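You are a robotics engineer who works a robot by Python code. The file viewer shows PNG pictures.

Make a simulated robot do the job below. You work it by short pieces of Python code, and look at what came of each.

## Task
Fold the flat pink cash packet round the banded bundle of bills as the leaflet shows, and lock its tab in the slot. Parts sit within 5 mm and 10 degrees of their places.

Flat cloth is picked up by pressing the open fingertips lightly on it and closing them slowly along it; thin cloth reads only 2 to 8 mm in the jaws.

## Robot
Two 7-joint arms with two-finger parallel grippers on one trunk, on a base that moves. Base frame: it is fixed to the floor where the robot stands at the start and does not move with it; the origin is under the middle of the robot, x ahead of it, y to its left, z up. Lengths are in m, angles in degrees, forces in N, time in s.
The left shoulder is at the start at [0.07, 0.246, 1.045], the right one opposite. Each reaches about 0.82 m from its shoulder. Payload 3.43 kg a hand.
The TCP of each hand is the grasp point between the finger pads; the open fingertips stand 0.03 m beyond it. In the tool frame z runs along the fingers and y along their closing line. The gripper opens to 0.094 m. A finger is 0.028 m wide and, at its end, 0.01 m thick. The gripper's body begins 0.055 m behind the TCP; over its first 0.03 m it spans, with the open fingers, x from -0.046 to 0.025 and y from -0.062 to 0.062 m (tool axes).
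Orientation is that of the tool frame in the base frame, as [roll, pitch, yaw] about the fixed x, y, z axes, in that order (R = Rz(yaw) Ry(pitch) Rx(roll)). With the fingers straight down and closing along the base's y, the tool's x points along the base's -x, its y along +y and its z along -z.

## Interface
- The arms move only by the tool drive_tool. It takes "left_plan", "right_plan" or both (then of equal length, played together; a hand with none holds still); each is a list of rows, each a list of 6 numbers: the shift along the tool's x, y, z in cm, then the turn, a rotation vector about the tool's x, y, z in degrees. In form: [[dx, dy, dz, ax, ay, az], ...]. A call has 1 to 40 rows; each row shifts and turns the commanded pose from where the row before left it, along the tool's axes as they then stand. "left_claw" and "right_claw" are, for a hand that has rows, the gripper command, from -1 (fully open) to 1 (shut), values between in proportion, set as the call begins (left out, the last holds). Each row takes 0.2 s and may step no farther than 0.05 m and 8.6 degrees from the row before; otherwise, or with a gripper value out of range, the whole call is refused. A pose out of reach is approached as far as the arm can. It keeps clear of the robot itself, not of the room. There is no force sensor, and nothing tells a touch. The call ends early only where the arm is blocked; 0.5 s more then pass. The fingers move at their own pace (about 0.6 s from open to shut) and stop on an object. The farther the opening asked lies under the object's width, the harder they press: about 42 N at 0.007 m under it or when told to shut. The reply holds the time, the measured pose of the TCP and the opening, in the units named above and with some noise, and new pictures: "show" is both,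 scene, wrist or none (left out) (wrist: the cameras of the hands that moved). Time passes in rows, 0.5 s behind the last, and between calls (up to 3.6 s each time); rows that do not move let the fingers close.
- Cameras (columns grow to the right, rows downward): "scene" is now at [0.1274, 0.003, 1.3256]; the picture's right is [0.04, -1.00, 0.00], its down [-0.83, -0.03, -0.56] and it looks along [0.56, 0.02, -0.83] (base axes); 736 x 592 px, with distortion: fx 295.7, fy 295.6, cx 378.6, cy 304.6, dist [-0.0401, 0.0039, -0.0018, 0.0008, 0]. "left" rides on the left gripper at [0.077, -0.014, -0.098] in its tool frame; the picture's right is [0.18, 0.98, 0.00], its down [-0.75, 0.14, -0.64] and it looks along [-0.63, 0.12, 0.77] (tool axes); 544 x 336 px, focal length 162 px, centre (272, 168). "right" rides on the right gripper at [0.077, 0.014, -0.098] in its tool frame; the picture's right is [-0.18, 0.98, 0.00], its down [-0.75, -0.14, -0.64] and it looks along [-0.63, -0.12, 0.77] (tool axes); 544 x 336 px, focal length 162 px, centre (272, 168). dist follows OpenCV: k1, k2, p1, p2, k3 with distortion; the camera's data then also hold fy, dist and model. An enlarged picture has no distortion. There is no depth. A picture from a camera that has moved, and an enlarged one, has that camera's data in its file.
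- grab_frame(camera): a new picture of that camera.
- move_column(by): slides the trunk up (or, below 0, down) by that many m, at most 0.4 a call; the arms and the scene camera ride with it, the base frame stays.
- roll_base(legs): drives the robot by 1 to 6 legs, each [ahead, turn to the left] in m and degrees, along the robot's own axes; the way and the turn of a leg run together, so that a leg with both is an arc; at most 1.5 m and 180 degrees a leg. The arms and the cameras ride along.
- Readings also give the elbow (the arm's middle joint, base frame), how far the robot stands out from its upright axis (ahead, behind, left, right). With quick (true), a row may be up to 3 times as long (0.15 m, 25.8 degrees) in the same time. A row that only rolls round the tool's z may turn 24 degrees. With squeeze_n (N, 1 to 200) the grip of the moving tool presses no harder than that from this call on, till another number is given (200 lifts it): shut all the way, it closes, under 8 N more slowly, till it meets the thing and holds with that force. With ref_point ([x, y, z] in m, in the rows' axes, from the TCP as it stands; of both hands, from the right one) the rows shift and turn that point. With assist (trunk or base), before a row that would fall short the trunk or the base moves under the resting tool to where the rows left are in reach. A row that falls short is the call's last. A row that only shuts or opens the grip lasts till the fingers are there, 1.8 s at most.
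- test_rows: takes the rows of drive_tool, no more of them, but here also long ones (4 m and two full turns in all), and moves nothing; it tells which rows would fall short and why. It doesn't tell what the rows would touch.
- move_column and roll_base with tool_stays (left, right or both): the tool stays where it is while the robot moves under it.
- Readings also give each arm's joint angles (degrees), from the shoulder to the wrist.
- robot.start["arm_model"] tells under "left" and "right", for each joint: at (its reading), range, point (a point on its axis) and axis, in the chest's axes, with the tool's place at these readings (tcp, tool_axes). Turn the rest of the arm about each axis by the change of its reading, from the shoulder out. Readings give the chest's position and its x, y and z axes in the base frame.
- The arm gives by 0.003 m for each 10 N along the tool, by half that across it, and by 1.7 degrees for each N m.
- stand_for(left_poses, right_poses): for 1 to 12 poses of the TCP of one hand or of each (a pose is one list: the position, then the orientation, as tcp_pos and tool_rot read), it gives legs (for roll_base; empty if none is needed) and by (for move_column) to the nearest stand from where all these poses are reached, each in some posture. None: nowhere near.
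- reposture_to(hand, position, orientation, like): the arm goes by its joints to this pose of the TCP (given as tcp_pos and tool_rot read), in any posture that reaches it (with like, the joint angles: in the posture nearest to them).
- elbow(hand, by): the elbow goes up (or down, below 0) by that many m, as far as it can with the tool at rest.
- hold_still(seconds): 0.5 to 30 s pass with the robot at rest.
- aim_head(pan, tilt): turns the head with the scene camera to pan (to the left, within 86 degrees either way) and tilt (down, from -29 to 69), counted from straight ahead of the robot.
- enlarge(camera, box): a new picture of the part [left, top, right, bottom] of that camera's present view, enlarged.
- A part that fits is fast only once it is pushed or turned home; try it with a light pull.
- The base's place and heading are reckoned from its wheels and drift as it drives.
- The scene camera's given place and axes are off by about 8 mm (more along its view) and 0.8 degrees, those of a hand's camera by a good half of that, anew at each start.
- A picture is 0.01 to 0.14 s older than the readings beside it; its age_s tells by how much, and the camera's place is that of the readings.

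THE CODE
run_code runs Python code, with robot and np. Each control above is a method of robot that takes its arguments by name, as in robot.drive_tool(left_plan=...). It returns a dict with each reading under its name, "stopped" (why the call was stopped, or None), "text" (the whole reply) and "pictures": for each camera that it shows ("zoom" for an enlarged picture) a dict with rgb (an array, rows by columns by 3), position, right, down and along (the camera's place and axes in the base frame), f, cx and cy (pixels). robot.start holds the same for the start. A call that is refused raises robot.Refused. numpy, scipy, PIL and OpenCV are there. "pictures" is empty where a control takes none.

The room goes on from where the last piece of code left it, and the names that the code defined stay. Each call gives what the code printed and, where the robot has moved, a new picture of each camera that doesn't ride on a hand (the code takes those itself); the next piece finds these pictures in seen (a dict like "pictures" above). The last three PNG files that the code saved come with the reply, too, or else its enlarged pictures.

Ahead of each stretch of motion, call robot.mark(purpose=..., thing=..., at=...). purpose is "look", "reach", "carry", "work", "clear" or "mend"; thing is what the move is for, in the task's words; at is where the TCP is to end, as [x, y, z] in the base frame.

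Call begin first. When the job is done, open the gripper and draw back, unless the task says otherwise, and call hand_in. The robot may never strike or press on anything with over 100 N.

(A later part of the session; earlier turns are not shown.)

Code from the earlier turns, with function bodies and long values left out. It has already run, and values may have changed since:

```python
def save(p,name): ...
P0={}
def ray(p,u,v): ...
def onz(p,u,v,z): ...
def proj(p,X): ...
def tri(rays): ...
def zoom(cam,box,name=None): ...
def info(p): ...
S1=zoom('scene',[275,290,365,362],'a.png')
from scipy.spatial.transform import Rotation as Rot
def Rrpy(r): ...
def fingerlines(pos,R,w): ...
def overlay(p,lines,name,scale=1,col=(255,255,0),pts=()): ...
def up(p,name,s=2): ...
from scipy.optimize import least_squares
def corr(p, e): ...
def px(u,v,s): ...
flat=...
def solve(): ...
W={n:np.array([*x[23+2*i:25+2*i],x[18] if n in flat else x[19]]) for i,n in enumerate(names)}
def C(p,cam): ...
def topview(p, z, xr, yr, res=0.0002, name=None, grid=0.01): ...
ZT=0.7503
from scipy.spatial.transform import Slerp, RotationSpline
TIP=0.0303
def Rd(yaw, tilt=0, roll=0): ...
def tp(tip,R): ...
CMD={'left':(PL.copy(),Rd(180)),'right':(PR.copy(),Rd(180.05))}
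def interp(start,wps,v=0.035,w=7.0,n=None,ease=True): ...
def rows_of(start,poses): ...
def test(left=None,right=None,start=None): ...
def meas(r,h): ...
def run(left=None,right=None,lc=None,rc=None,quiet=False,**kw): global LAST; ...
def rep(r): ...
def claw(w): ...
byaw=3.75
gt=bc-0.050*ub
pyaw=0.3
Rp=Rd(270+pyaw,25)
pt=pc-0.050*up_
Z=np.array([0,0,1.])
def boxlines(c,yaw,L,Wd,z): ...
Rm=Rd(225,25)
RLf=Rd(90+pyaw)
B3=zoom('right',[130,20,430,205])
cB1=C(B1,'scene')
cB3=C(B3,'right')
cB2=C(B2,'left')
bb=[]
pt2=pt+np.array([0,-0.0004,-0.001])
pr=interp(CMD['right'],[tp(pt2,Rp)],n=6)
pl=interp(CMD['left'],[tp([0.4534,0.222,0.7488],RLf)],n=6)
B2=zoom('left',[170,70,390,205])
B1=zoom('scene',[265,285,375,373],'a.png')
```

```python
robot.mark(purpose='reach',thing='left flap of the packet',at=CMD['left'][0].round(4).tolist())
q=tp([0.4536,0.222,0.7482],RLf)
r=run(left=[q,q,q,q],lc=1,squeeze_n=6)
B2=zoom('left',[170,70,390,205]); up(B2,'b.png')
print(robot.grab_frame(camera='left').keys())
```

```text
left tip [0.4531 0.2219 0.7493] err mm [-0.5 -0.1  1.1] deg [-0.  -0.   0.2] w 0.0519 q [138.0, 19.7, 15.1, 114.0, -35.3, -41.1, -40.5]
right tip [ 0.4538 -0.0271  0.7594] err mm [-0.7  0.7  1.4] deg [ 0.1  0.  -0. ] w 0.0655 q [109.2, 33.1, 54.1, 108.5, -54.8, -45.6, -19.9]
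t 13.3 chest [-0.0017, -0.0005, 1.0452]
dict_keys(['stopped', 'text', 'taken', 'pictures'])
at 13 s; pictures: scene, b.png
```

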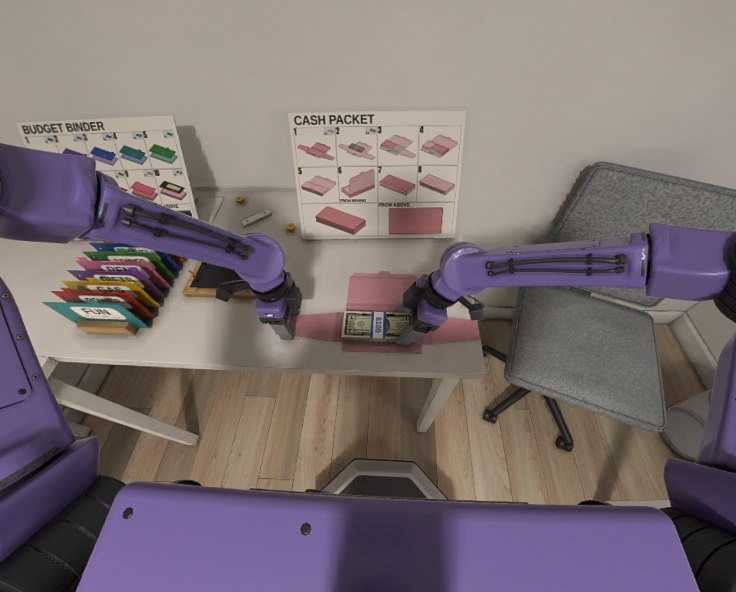

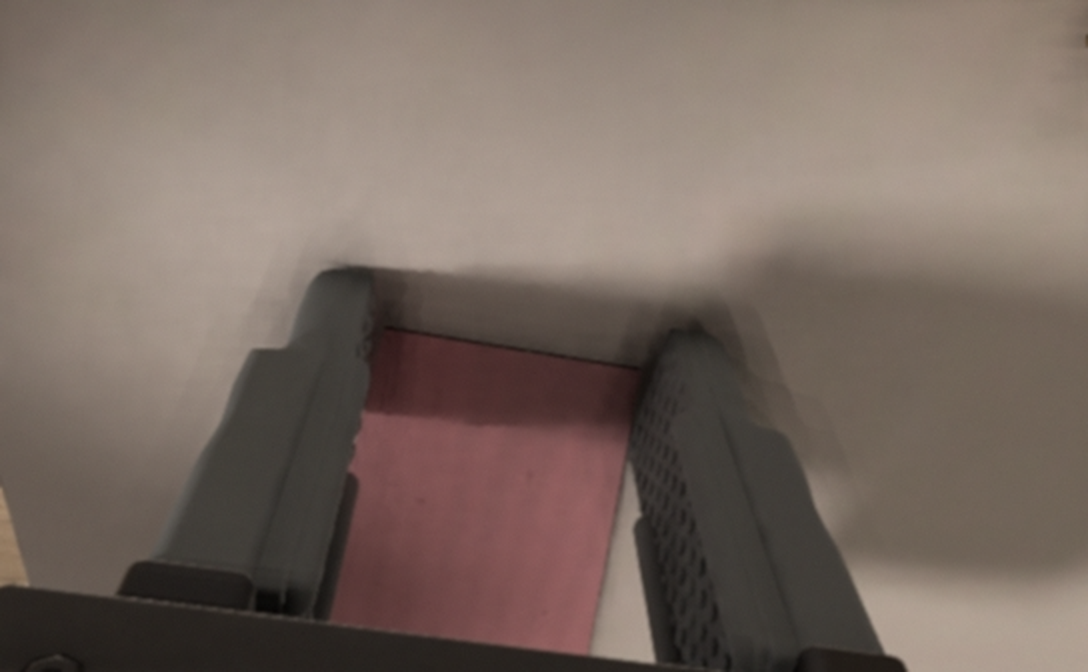

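```python
print(r['text'])
B1=zoom('scene',[275,235,495,375]); print(info(B1))
im,xs,ys=topview(C(B1,'scene'),ZT,(0.34,0.64),(-0.23,0.26),0.0004,'a.png',0.02)
B3=zoom('right',[130,20,430,205]); up(B3,'c.png')
B4=zoom('scene',[265,285,375,373],'b.png')
```

```text
time: 13.3
left_tcp_pos: [0.4531, 0.2219, 0.7796]
left_tool_rot: [180.0, 0.0, 90.5]
left_width: 0.0519
left_joint angles: [138.0, 19.7, 15.1, 114.0, -35.3, -41.1, -40.5]
left_elbow: [0.2764, 0.3375, 1.2304]
right_tcp_pos: [0.4539, -0.04, 0.7868]
right_tool_rot: [-180.0, 25.1, -89.7]
right_width: 0.0655
right_joint angles: [109.2, 33.1, 54.1, 108.5, -54.8, -45.6, -19.9]
right_elbow: [0.3171, -0.3816, 1.1127]
left joints allow a turn about the tool's z of: [160.0, -190.0]
trunk travel left (down, up): [-0.625, 0.215]
robot x, y, heading: [0.0016, 0.0031, -0.1]
stands out: [0.513, 0.272, 0.404, 0.46]
chest position: [-0.0017, -0.0005, 1.0452]
chest axes: [[1.0, 0.0, 0.0006], [0.0, 1.0, 0.0002], [-0.0006, -0.0002, 1.0]]
head pan, tilt: [2.3, 55.7]
{'position': [0.1265, 0.0027, 1.3257], 'right': [0.0393, -0.9992, -0.0002], 'down': [-0.8251, -0.0324, -0.5641], 'along': [0.5636, 0.0224, -0.8257], 'f': 980.6, 'cx': 346.7, 'cy': 292.5, 'age_s': 0.05}
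at 13 s; pictures: a.png, c.png, b.png
```

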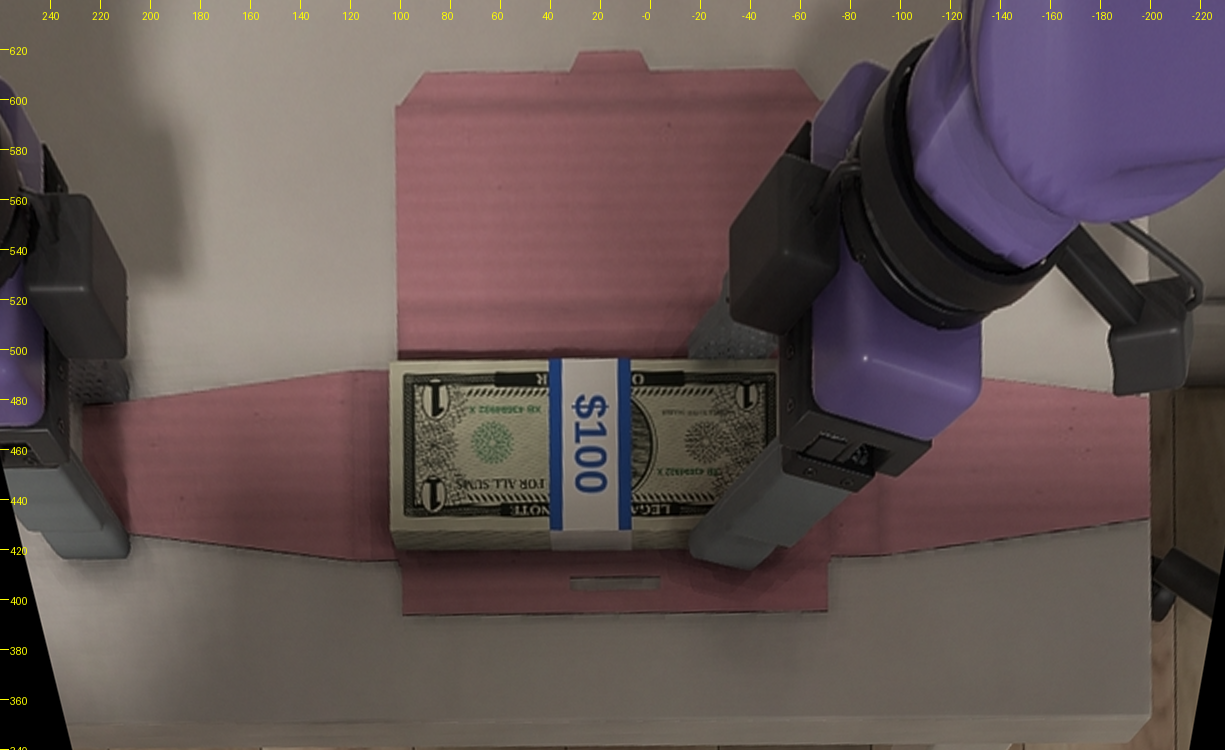

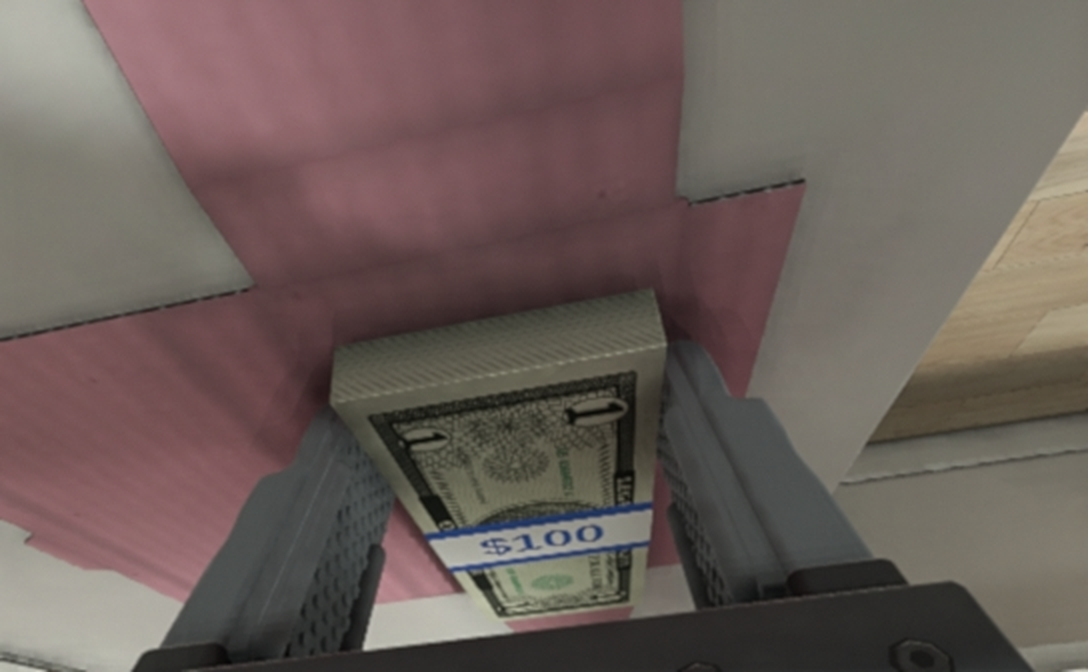

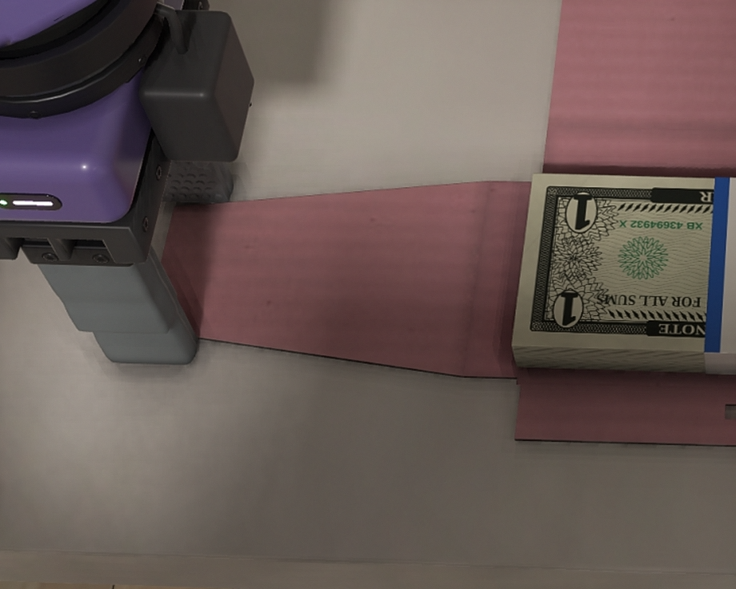

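```python
hy,hz=0.101,0.7500
rad=0.208-hy
def cornerL(th,r_): return tp([0.4536,hy+r_*np.cos(np.radians(th))+0.014,0.7490+r_*np.sin(np.radians(th))],RLf)
ths=[2,7,14,23,33,43,52,58,60]
pl=[cornerL(t,rad-0.003*max(0,t-25)/35) for t in ths]
robot.mark(purpose='work',thing='left flap of the packet',at=pl[-1][0].round(4).tolist())
r=run(left=pl)
B4=zoom('scene',[285,265,415,369],'a.png')
B3=zoom('right',[130,60,430,245]); up(B3,'c.png')
B2=zoom('left',[130,20,430,205]); up(B2,'b.png')
```

```text
left tip [0.4541 0.1683 0.8395] err mm [0.5 1.3 0.4] deg [0.1 0.  0.2] w 0.0305 q [148.4, 16.7, 23.3, 113.9, -21.8, -54.9, -35.6]
right tip [ 0.4541 -0.0269  0.7594] err mm [-0.4  0.9  1.4] deg [ 0.1  0.  -0. ] w 0.0655 q [109.3, 33.1, 54.1, 108.6, -54.8, -45.6, -19.9]
t 15.7 chest [-0.0012, -0.0004, 1.0452]
at 17 s; pictures: scene, a.png, c.png, b.png
```

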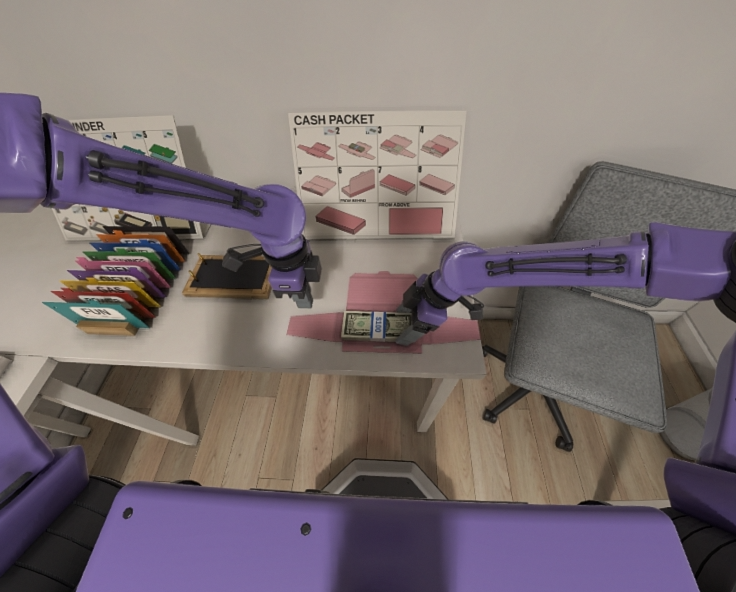

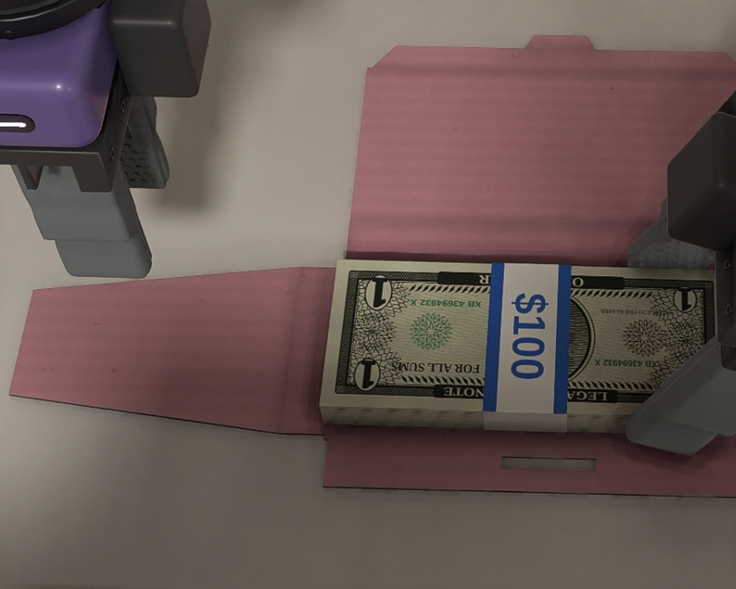

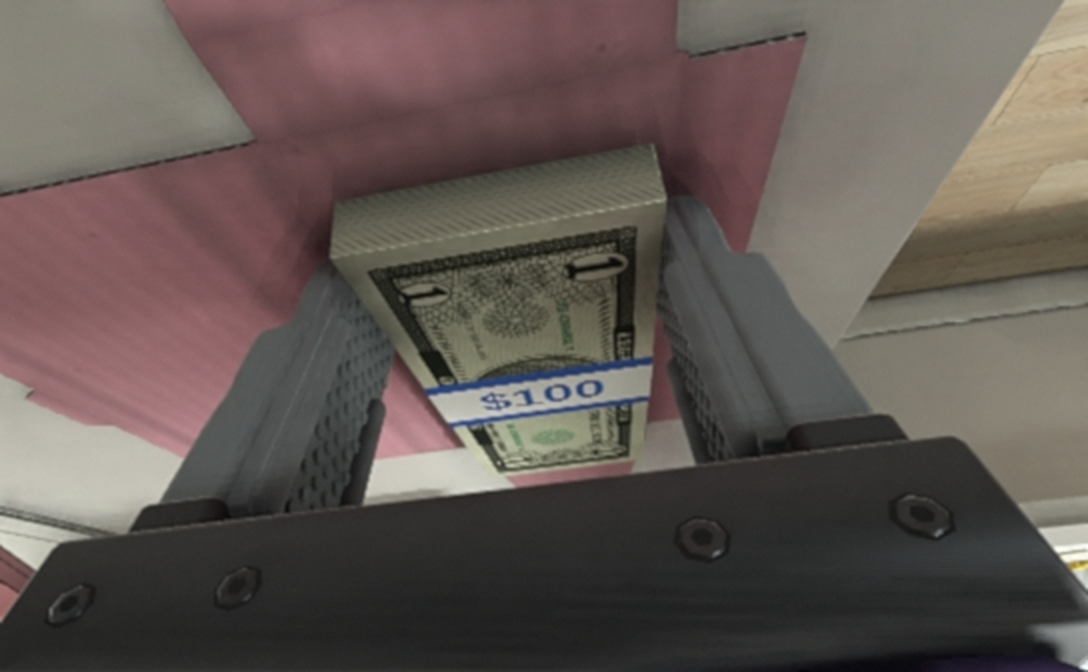

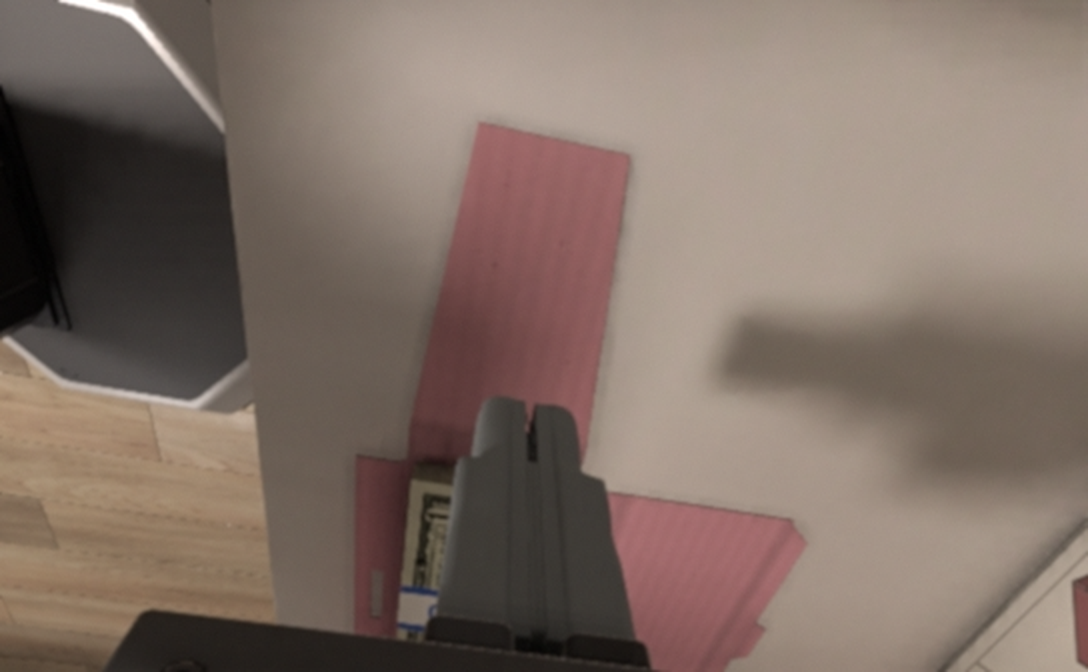

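```python
c4=C(B4,'scene'); c2=C(B2,'left')
for (u,v),(a,b) in [((9.5,395),(479,122)),((33,290),(631,155)),((323,486),(357,456)),((367,68),(792,519)),((393,46),(806,543))]:
    X,e=tri([ray(c4,u,v),ray(c2,*px(a,b,2))]); print(X.round(4),np.round(e,4),onz(c4,u,v,ZT).round(4))
S=zoom('scene',[280,300,360,364],'a.png')
```

```text
[0.4293 0.2258 0.7489] [0.0011 0.0011] [0.4278 0.2261 0.7503]
[0.4774 0.2266 0.75  ] [0.0012 0.0012] [0.4762 0.2271 0.7503]
[0.3951 0.0981 0.7504] [0.0012 0.0012] [0.394  0.0988 0.7503]
[0.597  0.1022 0.7516] [0.0003 0.0003] [0.5976 0.1024 0.7503]
[0.6087 0.0915 0.7537] [0.0006 0.0006] [0.6108 0.0919 0.7503]
at 17 s; pictures: a.png
```

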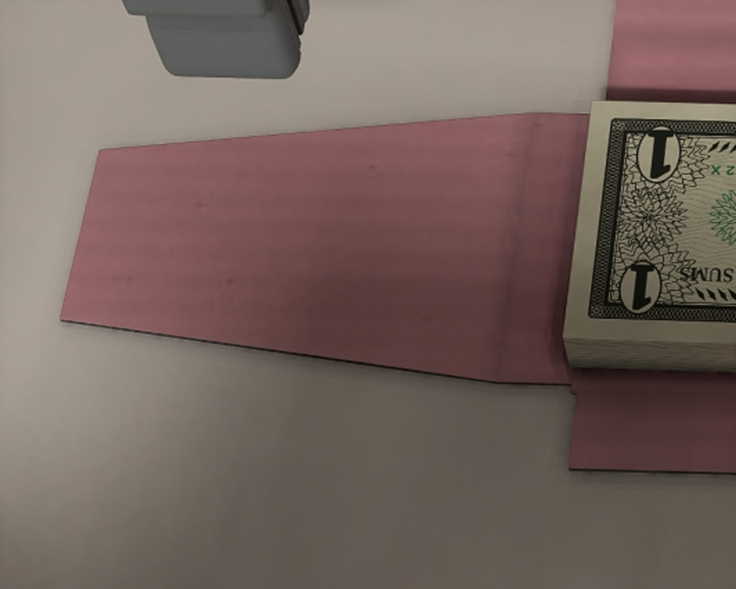

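```python
def pose6(q): return [float(a) for a in np.r_[q[0],Rot.from_matrix(q[1]).as_euler('xyz',degrees=True)]]
xc,yc=0.371,-0.127
Lp=[tp([0.325,0.035,0.725],Rd(150,60)),tp([0.345,0.025,0.75],Rd(150,60)),tp([0.365,-0.02,0.82],Rd(125,50)),tp([0.371,-0.09,0.775],Rd(100,30))]
Rp_=[tp([xc,yc-0.05,0.759],Rp),tp([0.33,-0.30,0.725],Rd(215,60)),tp([0.365,-0.24,0.82],Rd(235,50)),tp([0.371,-0.17,0.775],Rd(260,30)),tp([0.315,-0.15,0.73],Rd(205,60)),tp([0.49,-0.215,0.73],Rd(260,60)),tp([0.44,-0.17,0.82],Rd(280,45))]
print(robot.stand_for(left_poses=[pose6(q) for q in Lp],right_poses=[pose6(q) for q in Rp_])['text'])
test(left=[tp([0.378,0.008,0.76],RLf),tp([0.33,0.04,0.78],Rd(130,40))]+Lp)
test(right=Rp_[:4]); test(right=[Rp_[0],Rp_[4],tp([0.4,-0.27,0.78],Rd(240,60))]+Rp_[5:])
```

```text
legs: []
by: 0.1
left hand would fall short: row 2, 3, 4, 5 (row 2: joint 4 at its end (1 is at the shoulder); short by 0.019 m and 13.0 degrees; another posture of the arm reaches the last pose; with assist the robot looks for a place from which the rows are in reach)
right hand would fall short: row 3 (row 3: joint 4 at its end (1 is at the shoulder); short by 0.031 m and 5.0 degrees; another posture of the arm reaches the last pose; with assist the robot looks for a place from which the rows are in reach)
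right hand would fall short: row 2, 3 (row 2: joint 4 at its end (1 is at the shoulder); short by 0.062 m and 48.0 degrees; another posture of the arm reaches the last pose; with assist the robot looks for a place from which the rows are in reach)
at 17 s; pictures: scene
```

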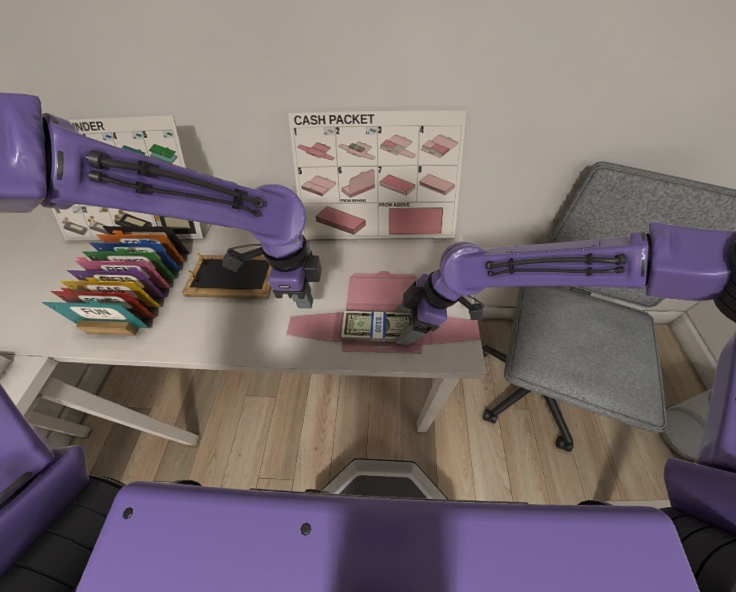

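```python
def sh(ps,d): return [(q[0]+np.array([d,0,0]),q[1]) for q in ps]
for d in (0.10,0.14):
    print(d)
    test(left=[tp([0.4615+d,0.15,0.76],RLf)]+sh([tp([0.378,0.008,0.76],RLf),tp([0.33,0.04,0.78],Rd(130,40))]+Lp,d))
    test(right=sh([tp(pt,Rp)]+Rp_[:4],d)); test(right=sh([Rp_[0],Rp_[4],tp([0.4,-0.27,0.78],Rd(240,60))]+Rp_[5:],d))
Sx=zoom('scene',[470,130,736,470],'a.png')
cs=C(P0['scene'],'scene')
for u,v in[(650,430),(510,375),(525,282),(655,318)]: print(onz(cs,u,v,0.47).round(3))
```

```text
0.1
every row is in reach
every row is in reach
every row is in reach
0.14
every row is in reach
every row is in reach
every row is in reach
[ 0.313 -0.733  0.47 ]
[ 0.464 -0.371  0.47 ]
[ 0.827 -0.499  0.47 ]
[ 0.684 -0.92   0.47 ]
at 17 s; pictures: scene, a.png
```

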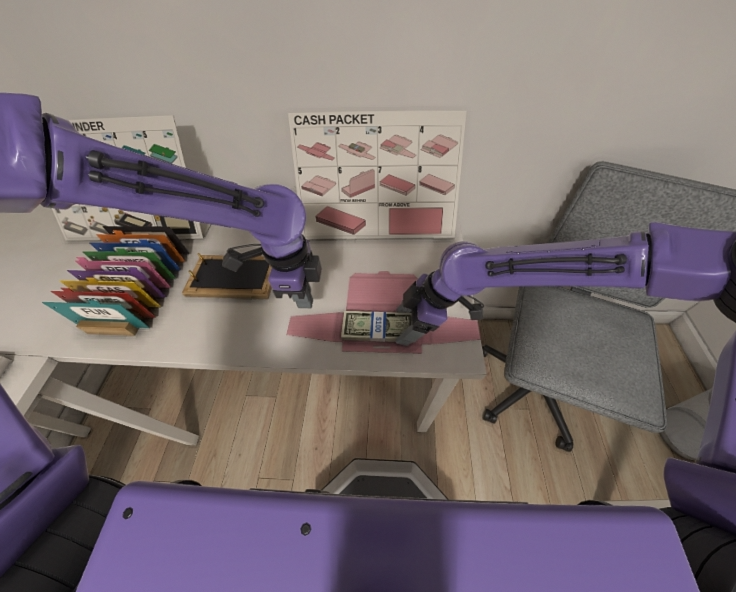

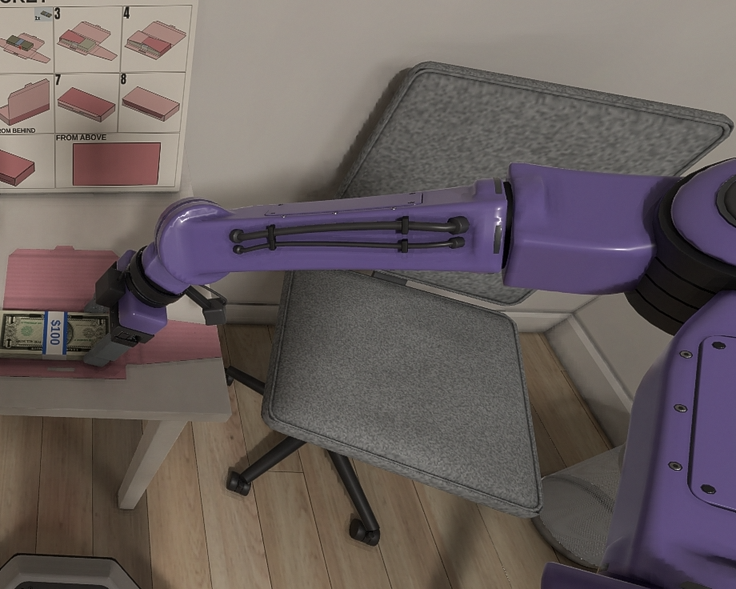

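```python
robot.mark(purpose='mend',thing='bundle of bills, to centre it on the slid packet',at=tp(pt+0.010*Z,Rp)[0].round(4).tolist())
r=run(left=interp(CMD['left'],[tp([0.4612,0.148,0.770],RLf)],n=6),right=interp(CMD['right'],[tp(pt+0.010*Z,Rp)],n=6),lc=claw(0.024))
r=robot.roll_base(legs=[[-0.11,0]],tool_stays='both'); print(r['text']); rep(r)
B1=zoom('scene',[280,215,480,345]); print(info(B1))
im,xs,ys=topview(C(B1,'scene'),ZT,(0.32,0.64),(-0.23,0.26),0.0004,'a.png',0.02)
```

```text
left tip [0.4617 0.1494 0.7701] err mm [0.5 1.4 0.1] deg [ 0.1 -0.1  0.2] w 0.024 q [137.7, 10.2, 22.8, 110.3, -27.0, -44.4, -35.0]
right tip [ 0.4541 -0.0275  0.7678] err mm [-0.5 -0.1 -1.1] deg [-0.3  0.1  0. ] w 0.0655 q [110.6, 33.3, 54.3, 108.9, -53.4, -46.9, -19.6]
t 19.1 chest [0.0001, 0.0007, 1.044]
time: 22.4
left_tcp_pos: [0.4592, 0.1472, 0.8004]
left_tool_rot: [-180.0, -0.2, 90.3]
left_width: 0.024
left_joint angles: [122.9, 9.6, 27.1, 81.4, -20.1, -60.6, -40.9]
left_elbow: [0.2161, 0.2796, 1.1786]
right_tcp_pos: [0.4527, -0.0408, 0.7946]
right_tool_rot: [-179.8, 25.2, -89.5]
right_width: 0.0655
right_joint angles: [100.6, 25.0, 62.0, 80.4, -39.4, -59.5, -34.6]
right_elbow: [0.2328, -0.3455, 1.0803]
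trunk travel left (down, up): [-0.625, 0.215]
robot x, y, heading: [-0.1094, 0.0012, -0.1]
stands out: [0.631, 0.272, 0.351, 0.424]
chest position: [-0.1116, 0.0008, 1.0449]
chest axes: [[1.0, -0.0019, -0.0003], [0.0019, 1.0, 0.0], [0.0003, 0.0, 1.0]]
head pan, tilt: [2.3, 55.7]
left tip [0.4592 0.1473 0.7701] err mm [-2.  -0.7  0.1] deg [0.2 0.  0. ] w 0.024 q [122.9, 9.6, 27.1, 81.4, -20.1, -60.6, -40.9]
right tip [ 0.4527 -0.0279  0.7672] err mm [-1.9 -0.5 -1.7] deg [ 0.2 -0.2  0.1] w 0.0655 q [100.6, 25.0, 62.0, 80.4, -39.4, -59.5, -34.6]
t 22.4 chest [-0.1116, 0.0008, 1.0449]
{'position': [0.0155, 0.0028, 1.3254], 'right': [0.0374, -0.9993, 0.0], 'down': [-0.8257, -0.0309, -0.5633], 'along': [0.5629, 0.0211, -0.8262], 'f': 1080.5, 'cx': 363.1, 'cy': 384.6, 'age_s': 0.024}
at 22 s; pictures: scene, a.png
```

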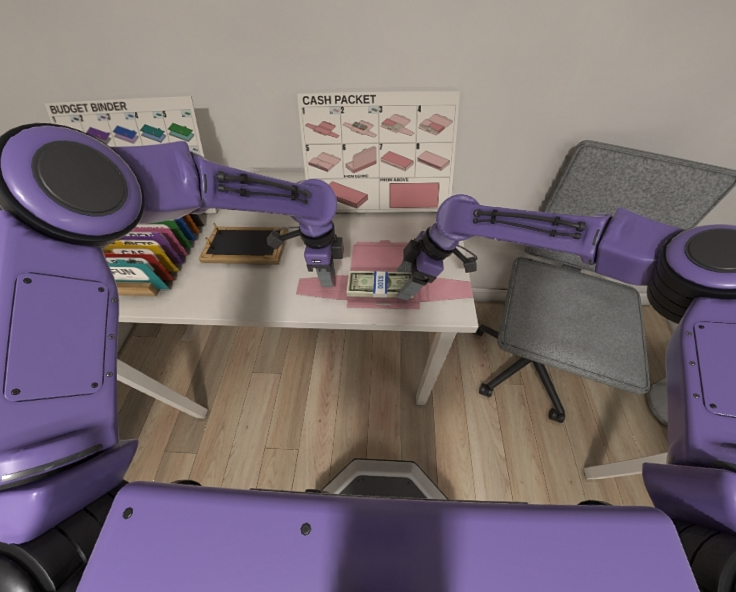

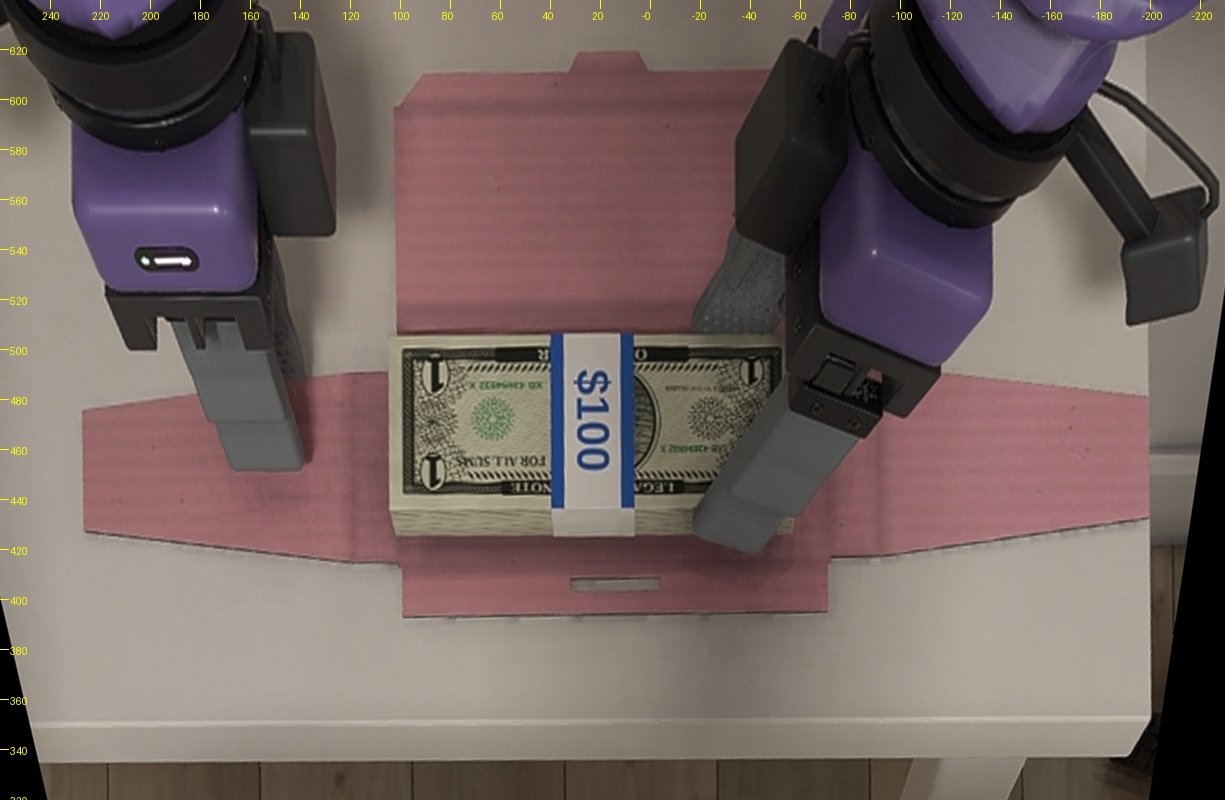

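```python
CMD['left']=(CMD['left'][0]+np.array([-0.0021,-0.0008,0]),CMD['left'][1])
CMD['right']=(CMD['right'][0]+np.array([-0.0014,-0.0004,-0.0006]),CMD['right'][1])
l0=np.array([0.4605,0.148,0.7492]); dl=np.array([0.371-0.4543,-0.127-0.0146,0])
robot.mark(purpose='carry',thing='flat packet, slid to the table edge so that its flaps overhang',at=tp(l0+dl,RLf)[0].round(4).tolist())
p1=interp(CMD['left'],[tp(l0,RLf)],n=5)
p2=interp(p1[-1],[tp(l0+dl,RLf)],n=13)
pth=np.array([0.371,-0.177,0.7589+0.007])
Rp=Rd(270.5,25)
pr=[CMD['right']]*4+interp(CMD['right'],[tp(pth,Rp)],n=13)
r=run(left=p1+p2,right=pr)
B1=zoom('scene',[330,240,550,380]); print(info(B1))
im,xs,ys=topview(C(B1,'scene'),ZT,(0.28,0.56),(-0.37,0.12),0.0004,'a.png',0.02)
B3=zoom('right',[130,20,430,205]); up(B3,'c.png')
```

```text
left tip [0.3782 0.0067 0.7512] err mm [1.  0.3 2. ] deg [ 0.2 -0.1 -0. ] w 0.0236 q [125.9, -8.1, 32.4, 88.7, -18.0, -51.8, -25.9]
right tip [ 0.3702 -0.1771  0.7638] err mm [-0.8 -0.1 -2.1] deg [ 0.2 -0.3 -0.1] w 0.0655 q [109.4, 56.1, 53.1, 106.8, -47.0, -59.5, -39.9]
t 26.3 chest [-0.1123, -0.0, 1.0455]
{'position': [0.0148, 0.003, 1.3272], 'right': [0.0376, -0.9993, 0.0002], 'down': [-0.8253, -0.0312, -0.5638], 'along': [0.5634, 0.0211, -0.8259], 'f': 976.2, 'cx': 161.3, 'cy': 275.2, 'age_s': 0.049}
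at 26 s; pictures: scene, a.png, c.png
```

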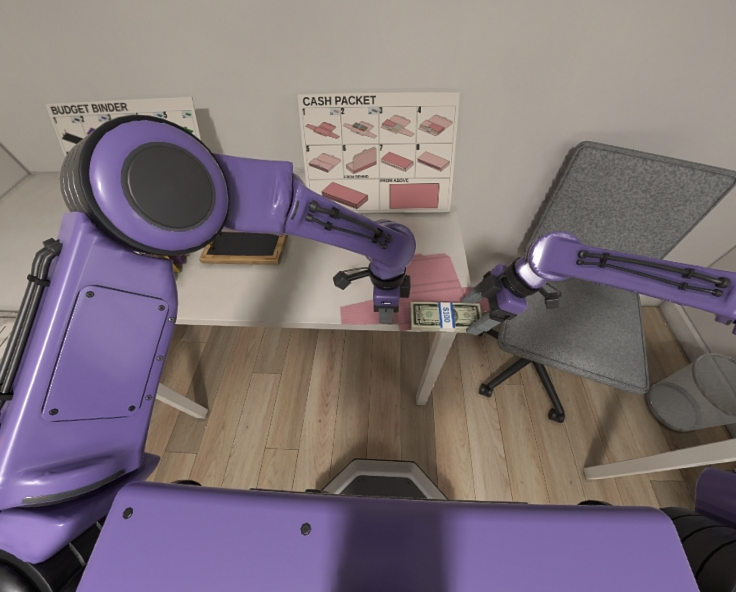

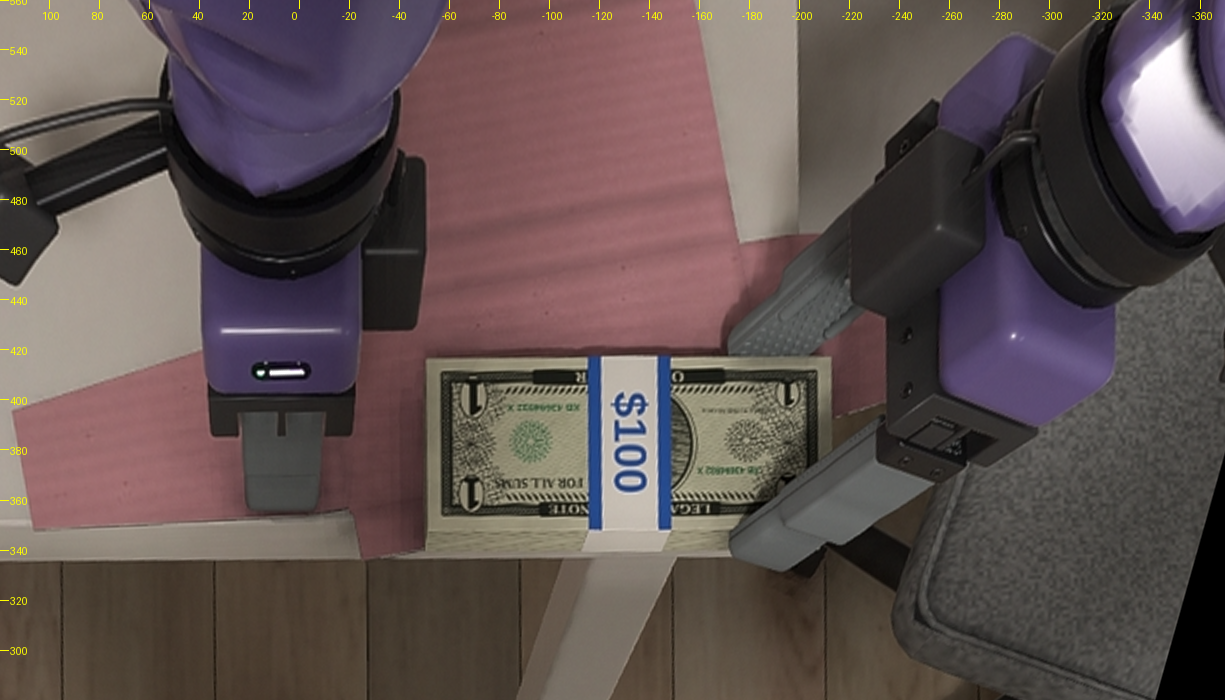

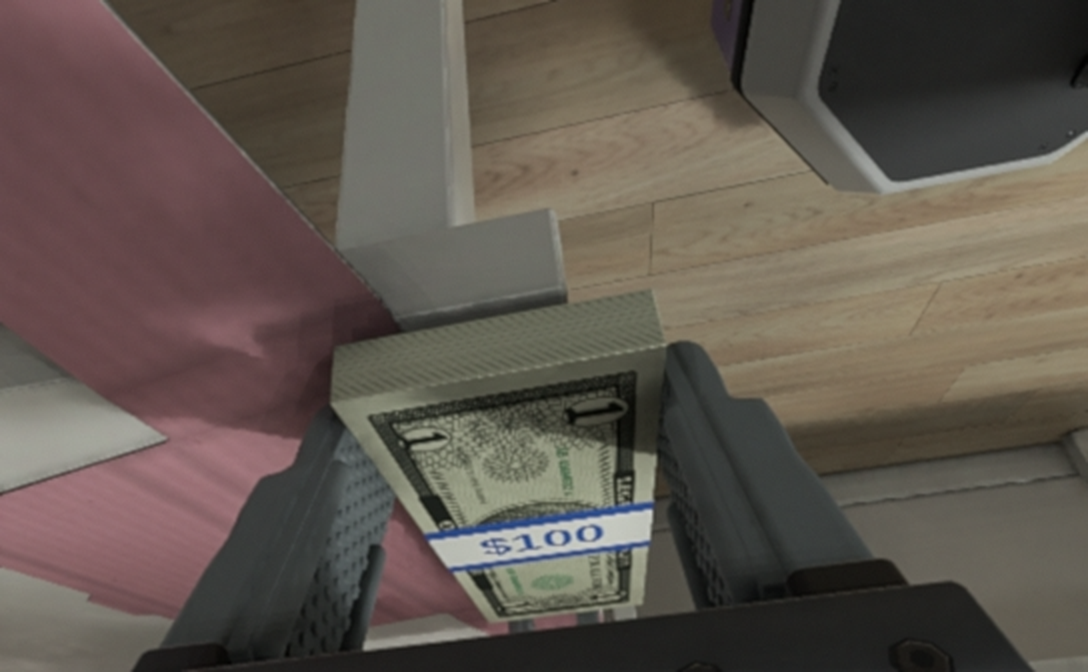

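```python
l1=l0+dl+np.array([-0.025,-0.003,0.0009])
robot.mark(purpose='mend',thing='flat packet, slid until the left flap overhangs',at=tp(l1,RLf)[0].round(4).tolist())
p0=tp(l0+dl+np.array([0,0,0.0009]),RLf)
pr=interp(CMD['right'],[tp([0.388,-0.152,0.7689],Rd(280,25))],n=6)
r=run(left=[p0]+interp(p0,[tp(l1,RLf)],n=5),right=pr)
B1=zoom('scene',[330,235,550,375]); print(info(B1))
im,xs,ys=topview(C(B1,'scene'),ZT,(0.28,0.60),(-0.35,0.14),0.0004,'a.png',0.02)
B3=zoom('right',[130,20,430,205]); up(B3,'c.png')
```

```text
left tip [0.352  0.003  0.7515] err mm [-0.2 -0.4  1.4] deg [ 0.1 -0.1  0.2] w 0.0235 q [129.2, -8.8, 33.1, 94.6, -18.7, -48.2, -24.1]
right tip [ 0.3871 -0.1532  0.7689] err mm [-0.9 -1.2  0. ] deg [ 0.  -0.1 -0.2] w 0.0655 q [105.8, 48.6, 57.6, 98.9, -40.2, -65.3, -47.9]
t 27.8 chest [-0.1122, -0.0009, 1.0457]
{'position': [0.0152, 0.0027, 1.3259], 'right': [0.0375, -0.9993, -0.0001], 'down': [-0.8255, -0.031, -0.5636], 'along': [0.5632, 0.0212, -0.8261], 'f': 976.6, 'cx': 161.3, 'cy': 292.1, 'age_s': 0.038}
at 28 s; pictures: scene, a.png, c.png
```

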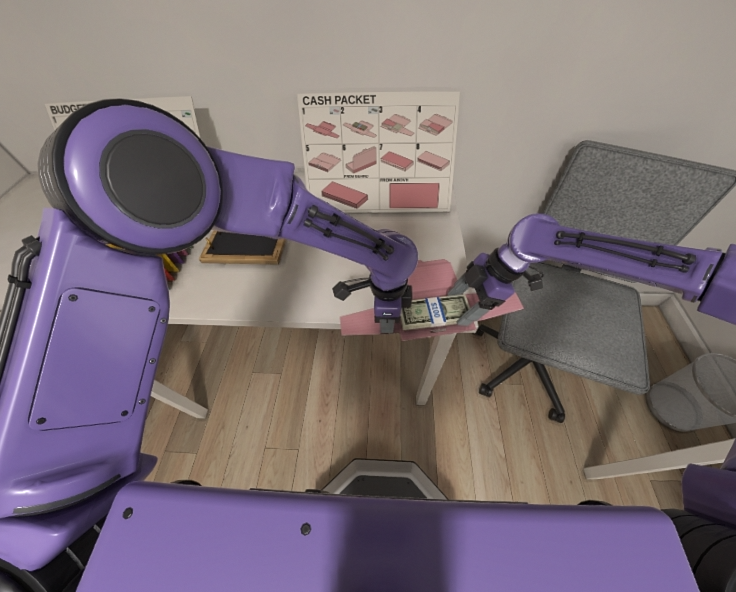

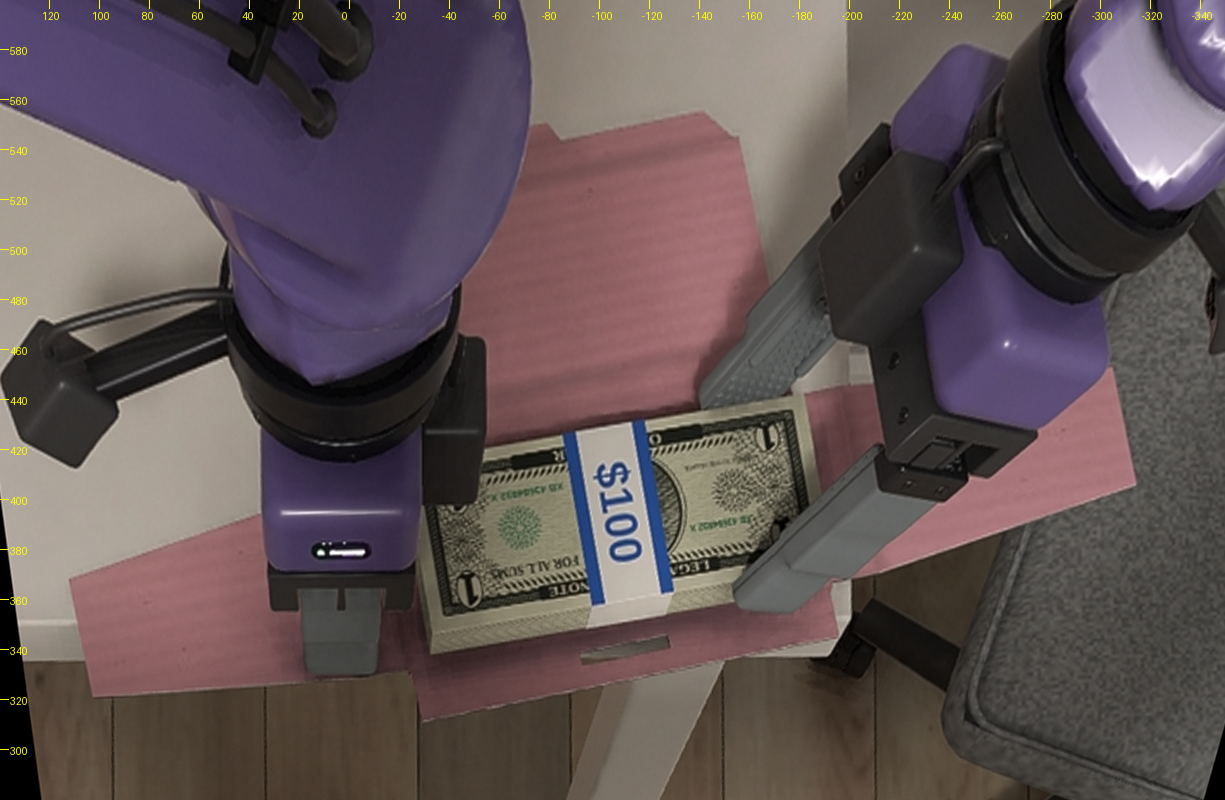

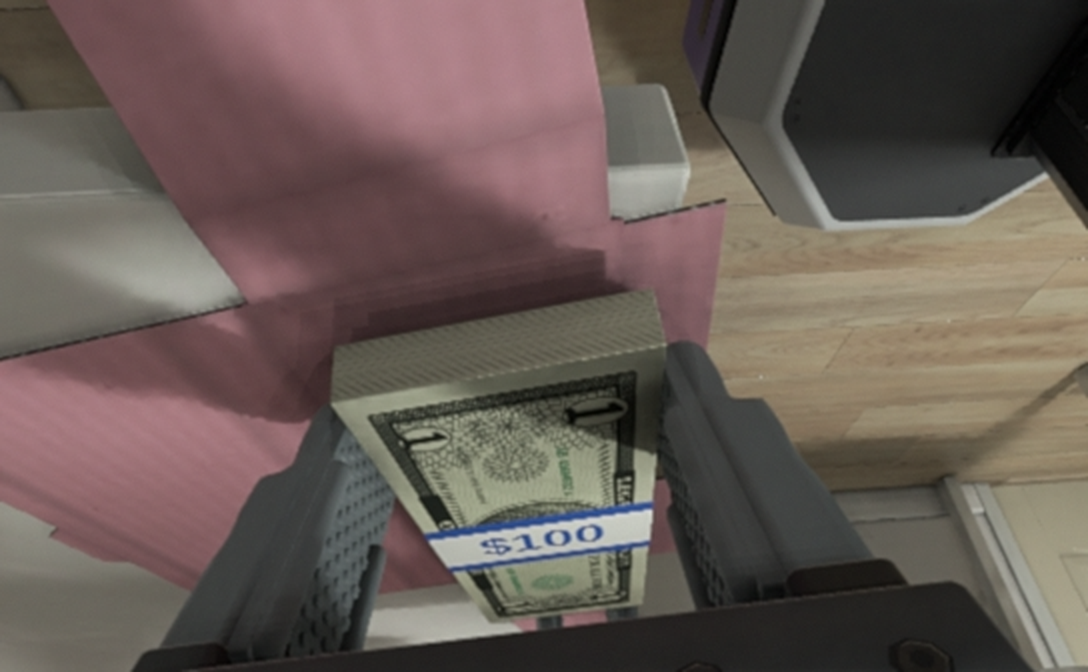

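```python
def R2d(a): a=np.radians(a); return np.array([[np.cos(a),-np.sin(a)],[np.sin(a),np.cos(a)]])
LOC={k:R2d(-0.3)@(v[:2]-np.array([0.4543,0.0226])) for k,v in W.items() if k in flat}
print({k:(v*1000).round(1).tolist() for k,v in LOC.items()})
def tv(u,v,xr=0.60,yr=0.14,res=0.0004): return np.array([xr-v*res,yr-u*res])
obs={'Lnear':tv(93,697),'Lfar':tv(69,579),'FL':tv(423,721),'FR':tv(838,637),'lidR':tv(739,137),'lipR':tv(704,112),'tabR':tv(547,123),'slotLn':tv(583,665),'slotRf':tv(667,635)}
def fit2d(obs):
    f=lambda x:np.concatenate([R2d(x[2])@LOC[k]+x[:2]-v for k,v in obs.items()])
    s=least_squares(f,[0.38,-0.1,10],x_scale=[.001,.001,1]); return s.x,s.fun
PK,res_=fit2d(obs); print(PK,(res_*1000).round(1))
def w_(u,v,z): return np.r_[R2d(PK[2])@np.array([u,v])+PK[:2],z]
print('Rnear',w_(*LOC['Rnear'],0),tv(1136,484),'Rfar',w_(*LOC['Rfar'],0),tv(1112,367))
cs=C(B1,'scene')
for k,(u,v) in [('Rnear',(1136,484)),('Rfar',(1112,367))]:
    q=np.r_[tv(u,v),ZT]; o=cs['position']; tgt=w_(*LOC[k],0)
    t=np.dot(tgt[:2]-o[:2],q[:2]-o[:2])/np.dot(q[:2]-o[:2],q[:2]-o[:2]); print(k,o+t*(q-o))
# bundle now
zb=0.7638+(0.7689-0.7574)
for u,v in[(563,434),(643,420),(592,606),(673,592)]:
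    q=np.r_[tv(u,v),ZT]; o=cs['position']; print((o+(q-o)*(zb-o[2])/(q[2]-o[2])).round(4))
```

```text
{'Lnear': [-23.8, 212.2], 'Lfar': [23.9, 212.3], 'Rnear': [-23.7, -213.8], 'Rfar': [24.3, -214.2], 'FL': [-59.6, 84.9], 'FR': [-59.1, -85.3], 'inL': [38.3, 86.8], 'lidL': [143.9, 86.1], 'lidR': [143.9, -85.8], 'lipL': [156.7, 74.1], 'lipR': [156.6, -73.8], 'tabL': [164.7, 12.4], 'tabR': [164.8, -11.9], 'tabL0': [157.0, 16.0], 'tabR0': [156.6, -16.1], 'slotLn': [-50.5, 18.0], 'slotLf': [-45.2, 17.8], 'slotRn': [-50.8, -17.7], 'slotRf': [-45.2, -18.0], 'spot1': [24.7, 22.8]}
[ 0.38686927 -0.10030271 11.4756475 ] [ 0.2  0.1 -0.4  0.1 -0.   0.3  0.7 -0.5 -0.2 -0.2 -0.1  0.1 -0.1 -0.4
 -0.3  0.5  0.1 -0.1]
Rnear [ 0.40615989 -0.31459083  0.        ] [ 0.4064 -0.3144] Rfar [ 0.45330386 -0.30536032  0.        ] [ 0.4532 -0.3048]
Rnear [ 0.40634894 -0.31435846  0.75037529]
Rfar [ 0.45353322 -0.30503473  0.74986128]
[ 0.4086 -0.0814  0.7753]
[ 0.4139 -0.112   0.7753]
[ 0.3428 -0.0925  0.7753]
[ 0.3481 -0.1235  0.7753]
at 28 s; pictures: none, as the robot has not moved
```

```python
TZ=0.750; ZC=0.7507; ZT=0.7508
def axes():
    a=np.radians(PK[2]); return np.array([np.cos(a),np.sin(a),0]),np.array([-np.sin(a),np.cos(a),0])
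def flap_pose(side,th1,phi,rho=0.075,ut=-0.007,camtip=True):
    U,V=axes(); V=V*side; hw=0.018 if side>0 else 0.020
    f=lambda a:np.cos(np.radians(a))*V+np.sin(np.radians(a))*Z
    H1=np.r_[PK[:2],ZC]+0.0865*V
    tip=H1+hw*f(th1)+rho*f(phi)+ut*U
    xx=f(phi)*(1 if camtip else -1)
    return tp(tip,np.c_[xx,np.cross(U,xx),U])
pre=flap_pose(1,0,0,ut=-0.045); g=flap_pose(1,0,0)
lift=tp(l1+np.array([-0.003,0.002,0.02]),RLf)
mid=(pre[0]*0.6+lift[0]*0.4+np.array([-0.01,0,0.012]),Slerp([0,1],Rot.from_matrix([RLf,pre[1]]))(0.6).as_matrix())
app=interp(CMD['left'],[lift,mid,pre],w=7.5,v=0.025)
roll=[flap_pose(1,p/2,p) for p in np.linspace(0,168,22)[1:]]
print(len(app))
test(left=app+[g]+roll)
```

```text
18
every row is in reach
at 28 s; pictures: scene
```

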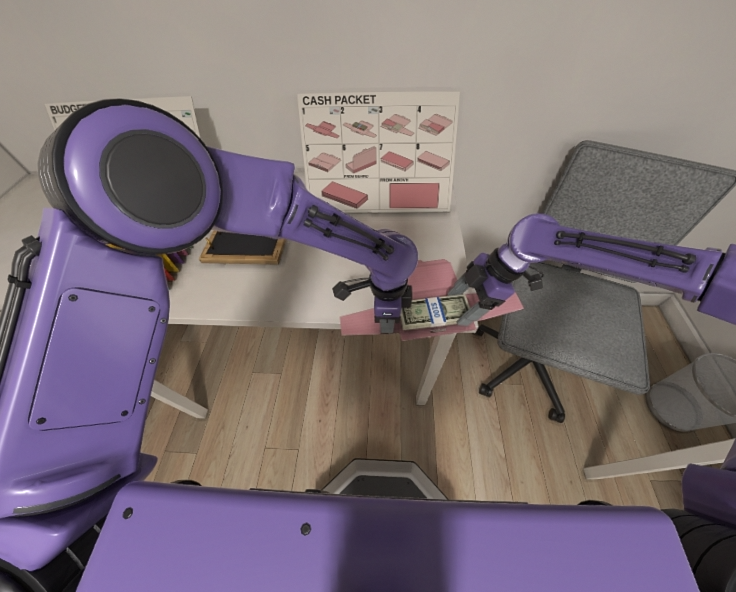

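```python
Rp=Rd(281.7,25); ptn=np.array([0.398,-0.1497,0.7582])
robot.mark(purpose='carry',thing='bundle of bills onto the packet base',at=tp(ptn,Rp)[0].round(4).tolist())
r=run(right=interp(CMD['right'],[tp(ptn+0.005*Z+np.array([-0.001,0,0]),Rp),tp(ptn,Rp)],n=6))
B1=zoom('scene',[385,262,495,350]); cs=C(B1,'scene')
def loc(X):
    U,V=axes(); d=np.array(X)-np.r_[PK[:2],0]; return np.array([d@U,d@V,X[2]])
def cardlines(z=ZT):
    L=[]
    def poly(ps): 
        for i in range(len(ps)): L.append((w_(*ps[i],z),w_(*ps[(i+1)%len(ps)],z)))
    poly([(-.0397,.0865),(.0397,.0865),(.0397,-.0865),(-.0397,-.0865)])
    poly([(-.0397,.085),(-.0594,.085),(-.0594,-.085),(-.0397,-.085)])
    poly([(-.0506,.018),(-.0452,.018),(-.0452,-.018),(-.0506,-.018)])
    return L
overlay(cs,cardlines()+boxlines(PK[:2],PK[2],.066,.156,0.7655),'a.png',1.5)
for q in app:
    t=q[0]+TIP*q[1][:,2]; print((loc(t)*1000).round(0),end=' ')
```

```text
left tip [0.3518 0.003  0.7515] err mm [-0.4 -0.4  1.4] deg [ 0.1 -0.1  0.2] w 0.0235 q [129.2, -8.8, 33.1, 94.6, -18.7, -48.2, -24.1]
right tip [ 0.3967 -0.1486  0.7579] err mm [-1.3  1.1 -0.3] deg [ 0.3 -0.1  0.1] w 0.0655 q [103.5, 46.2, 58.4, 95.0, -38.6, -65.8, -51.5]
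t 29.4 chest [-0.1122, -0.0008, 1.0457]
[-14. 109. 754.] [-15. 110. 765.] [-16. 112. 770.] [-17. 116. 770.] [-19. 121. 769.] [-22. 126. 768.] [-26. 131. 768.] [-29. 137. 767.] [-33. 143. 766.] [-35. 149. 765.] [-37. 154. 765.] [-39. 159. 763.] [-40. 164. 761.] [-42. 169. 759.] [-43. 173. 755.] [-44. 177. 753.] [-45. 179. 751.] [-45. 180. 751.]
at 29 s; pictures: scene, a.png
```

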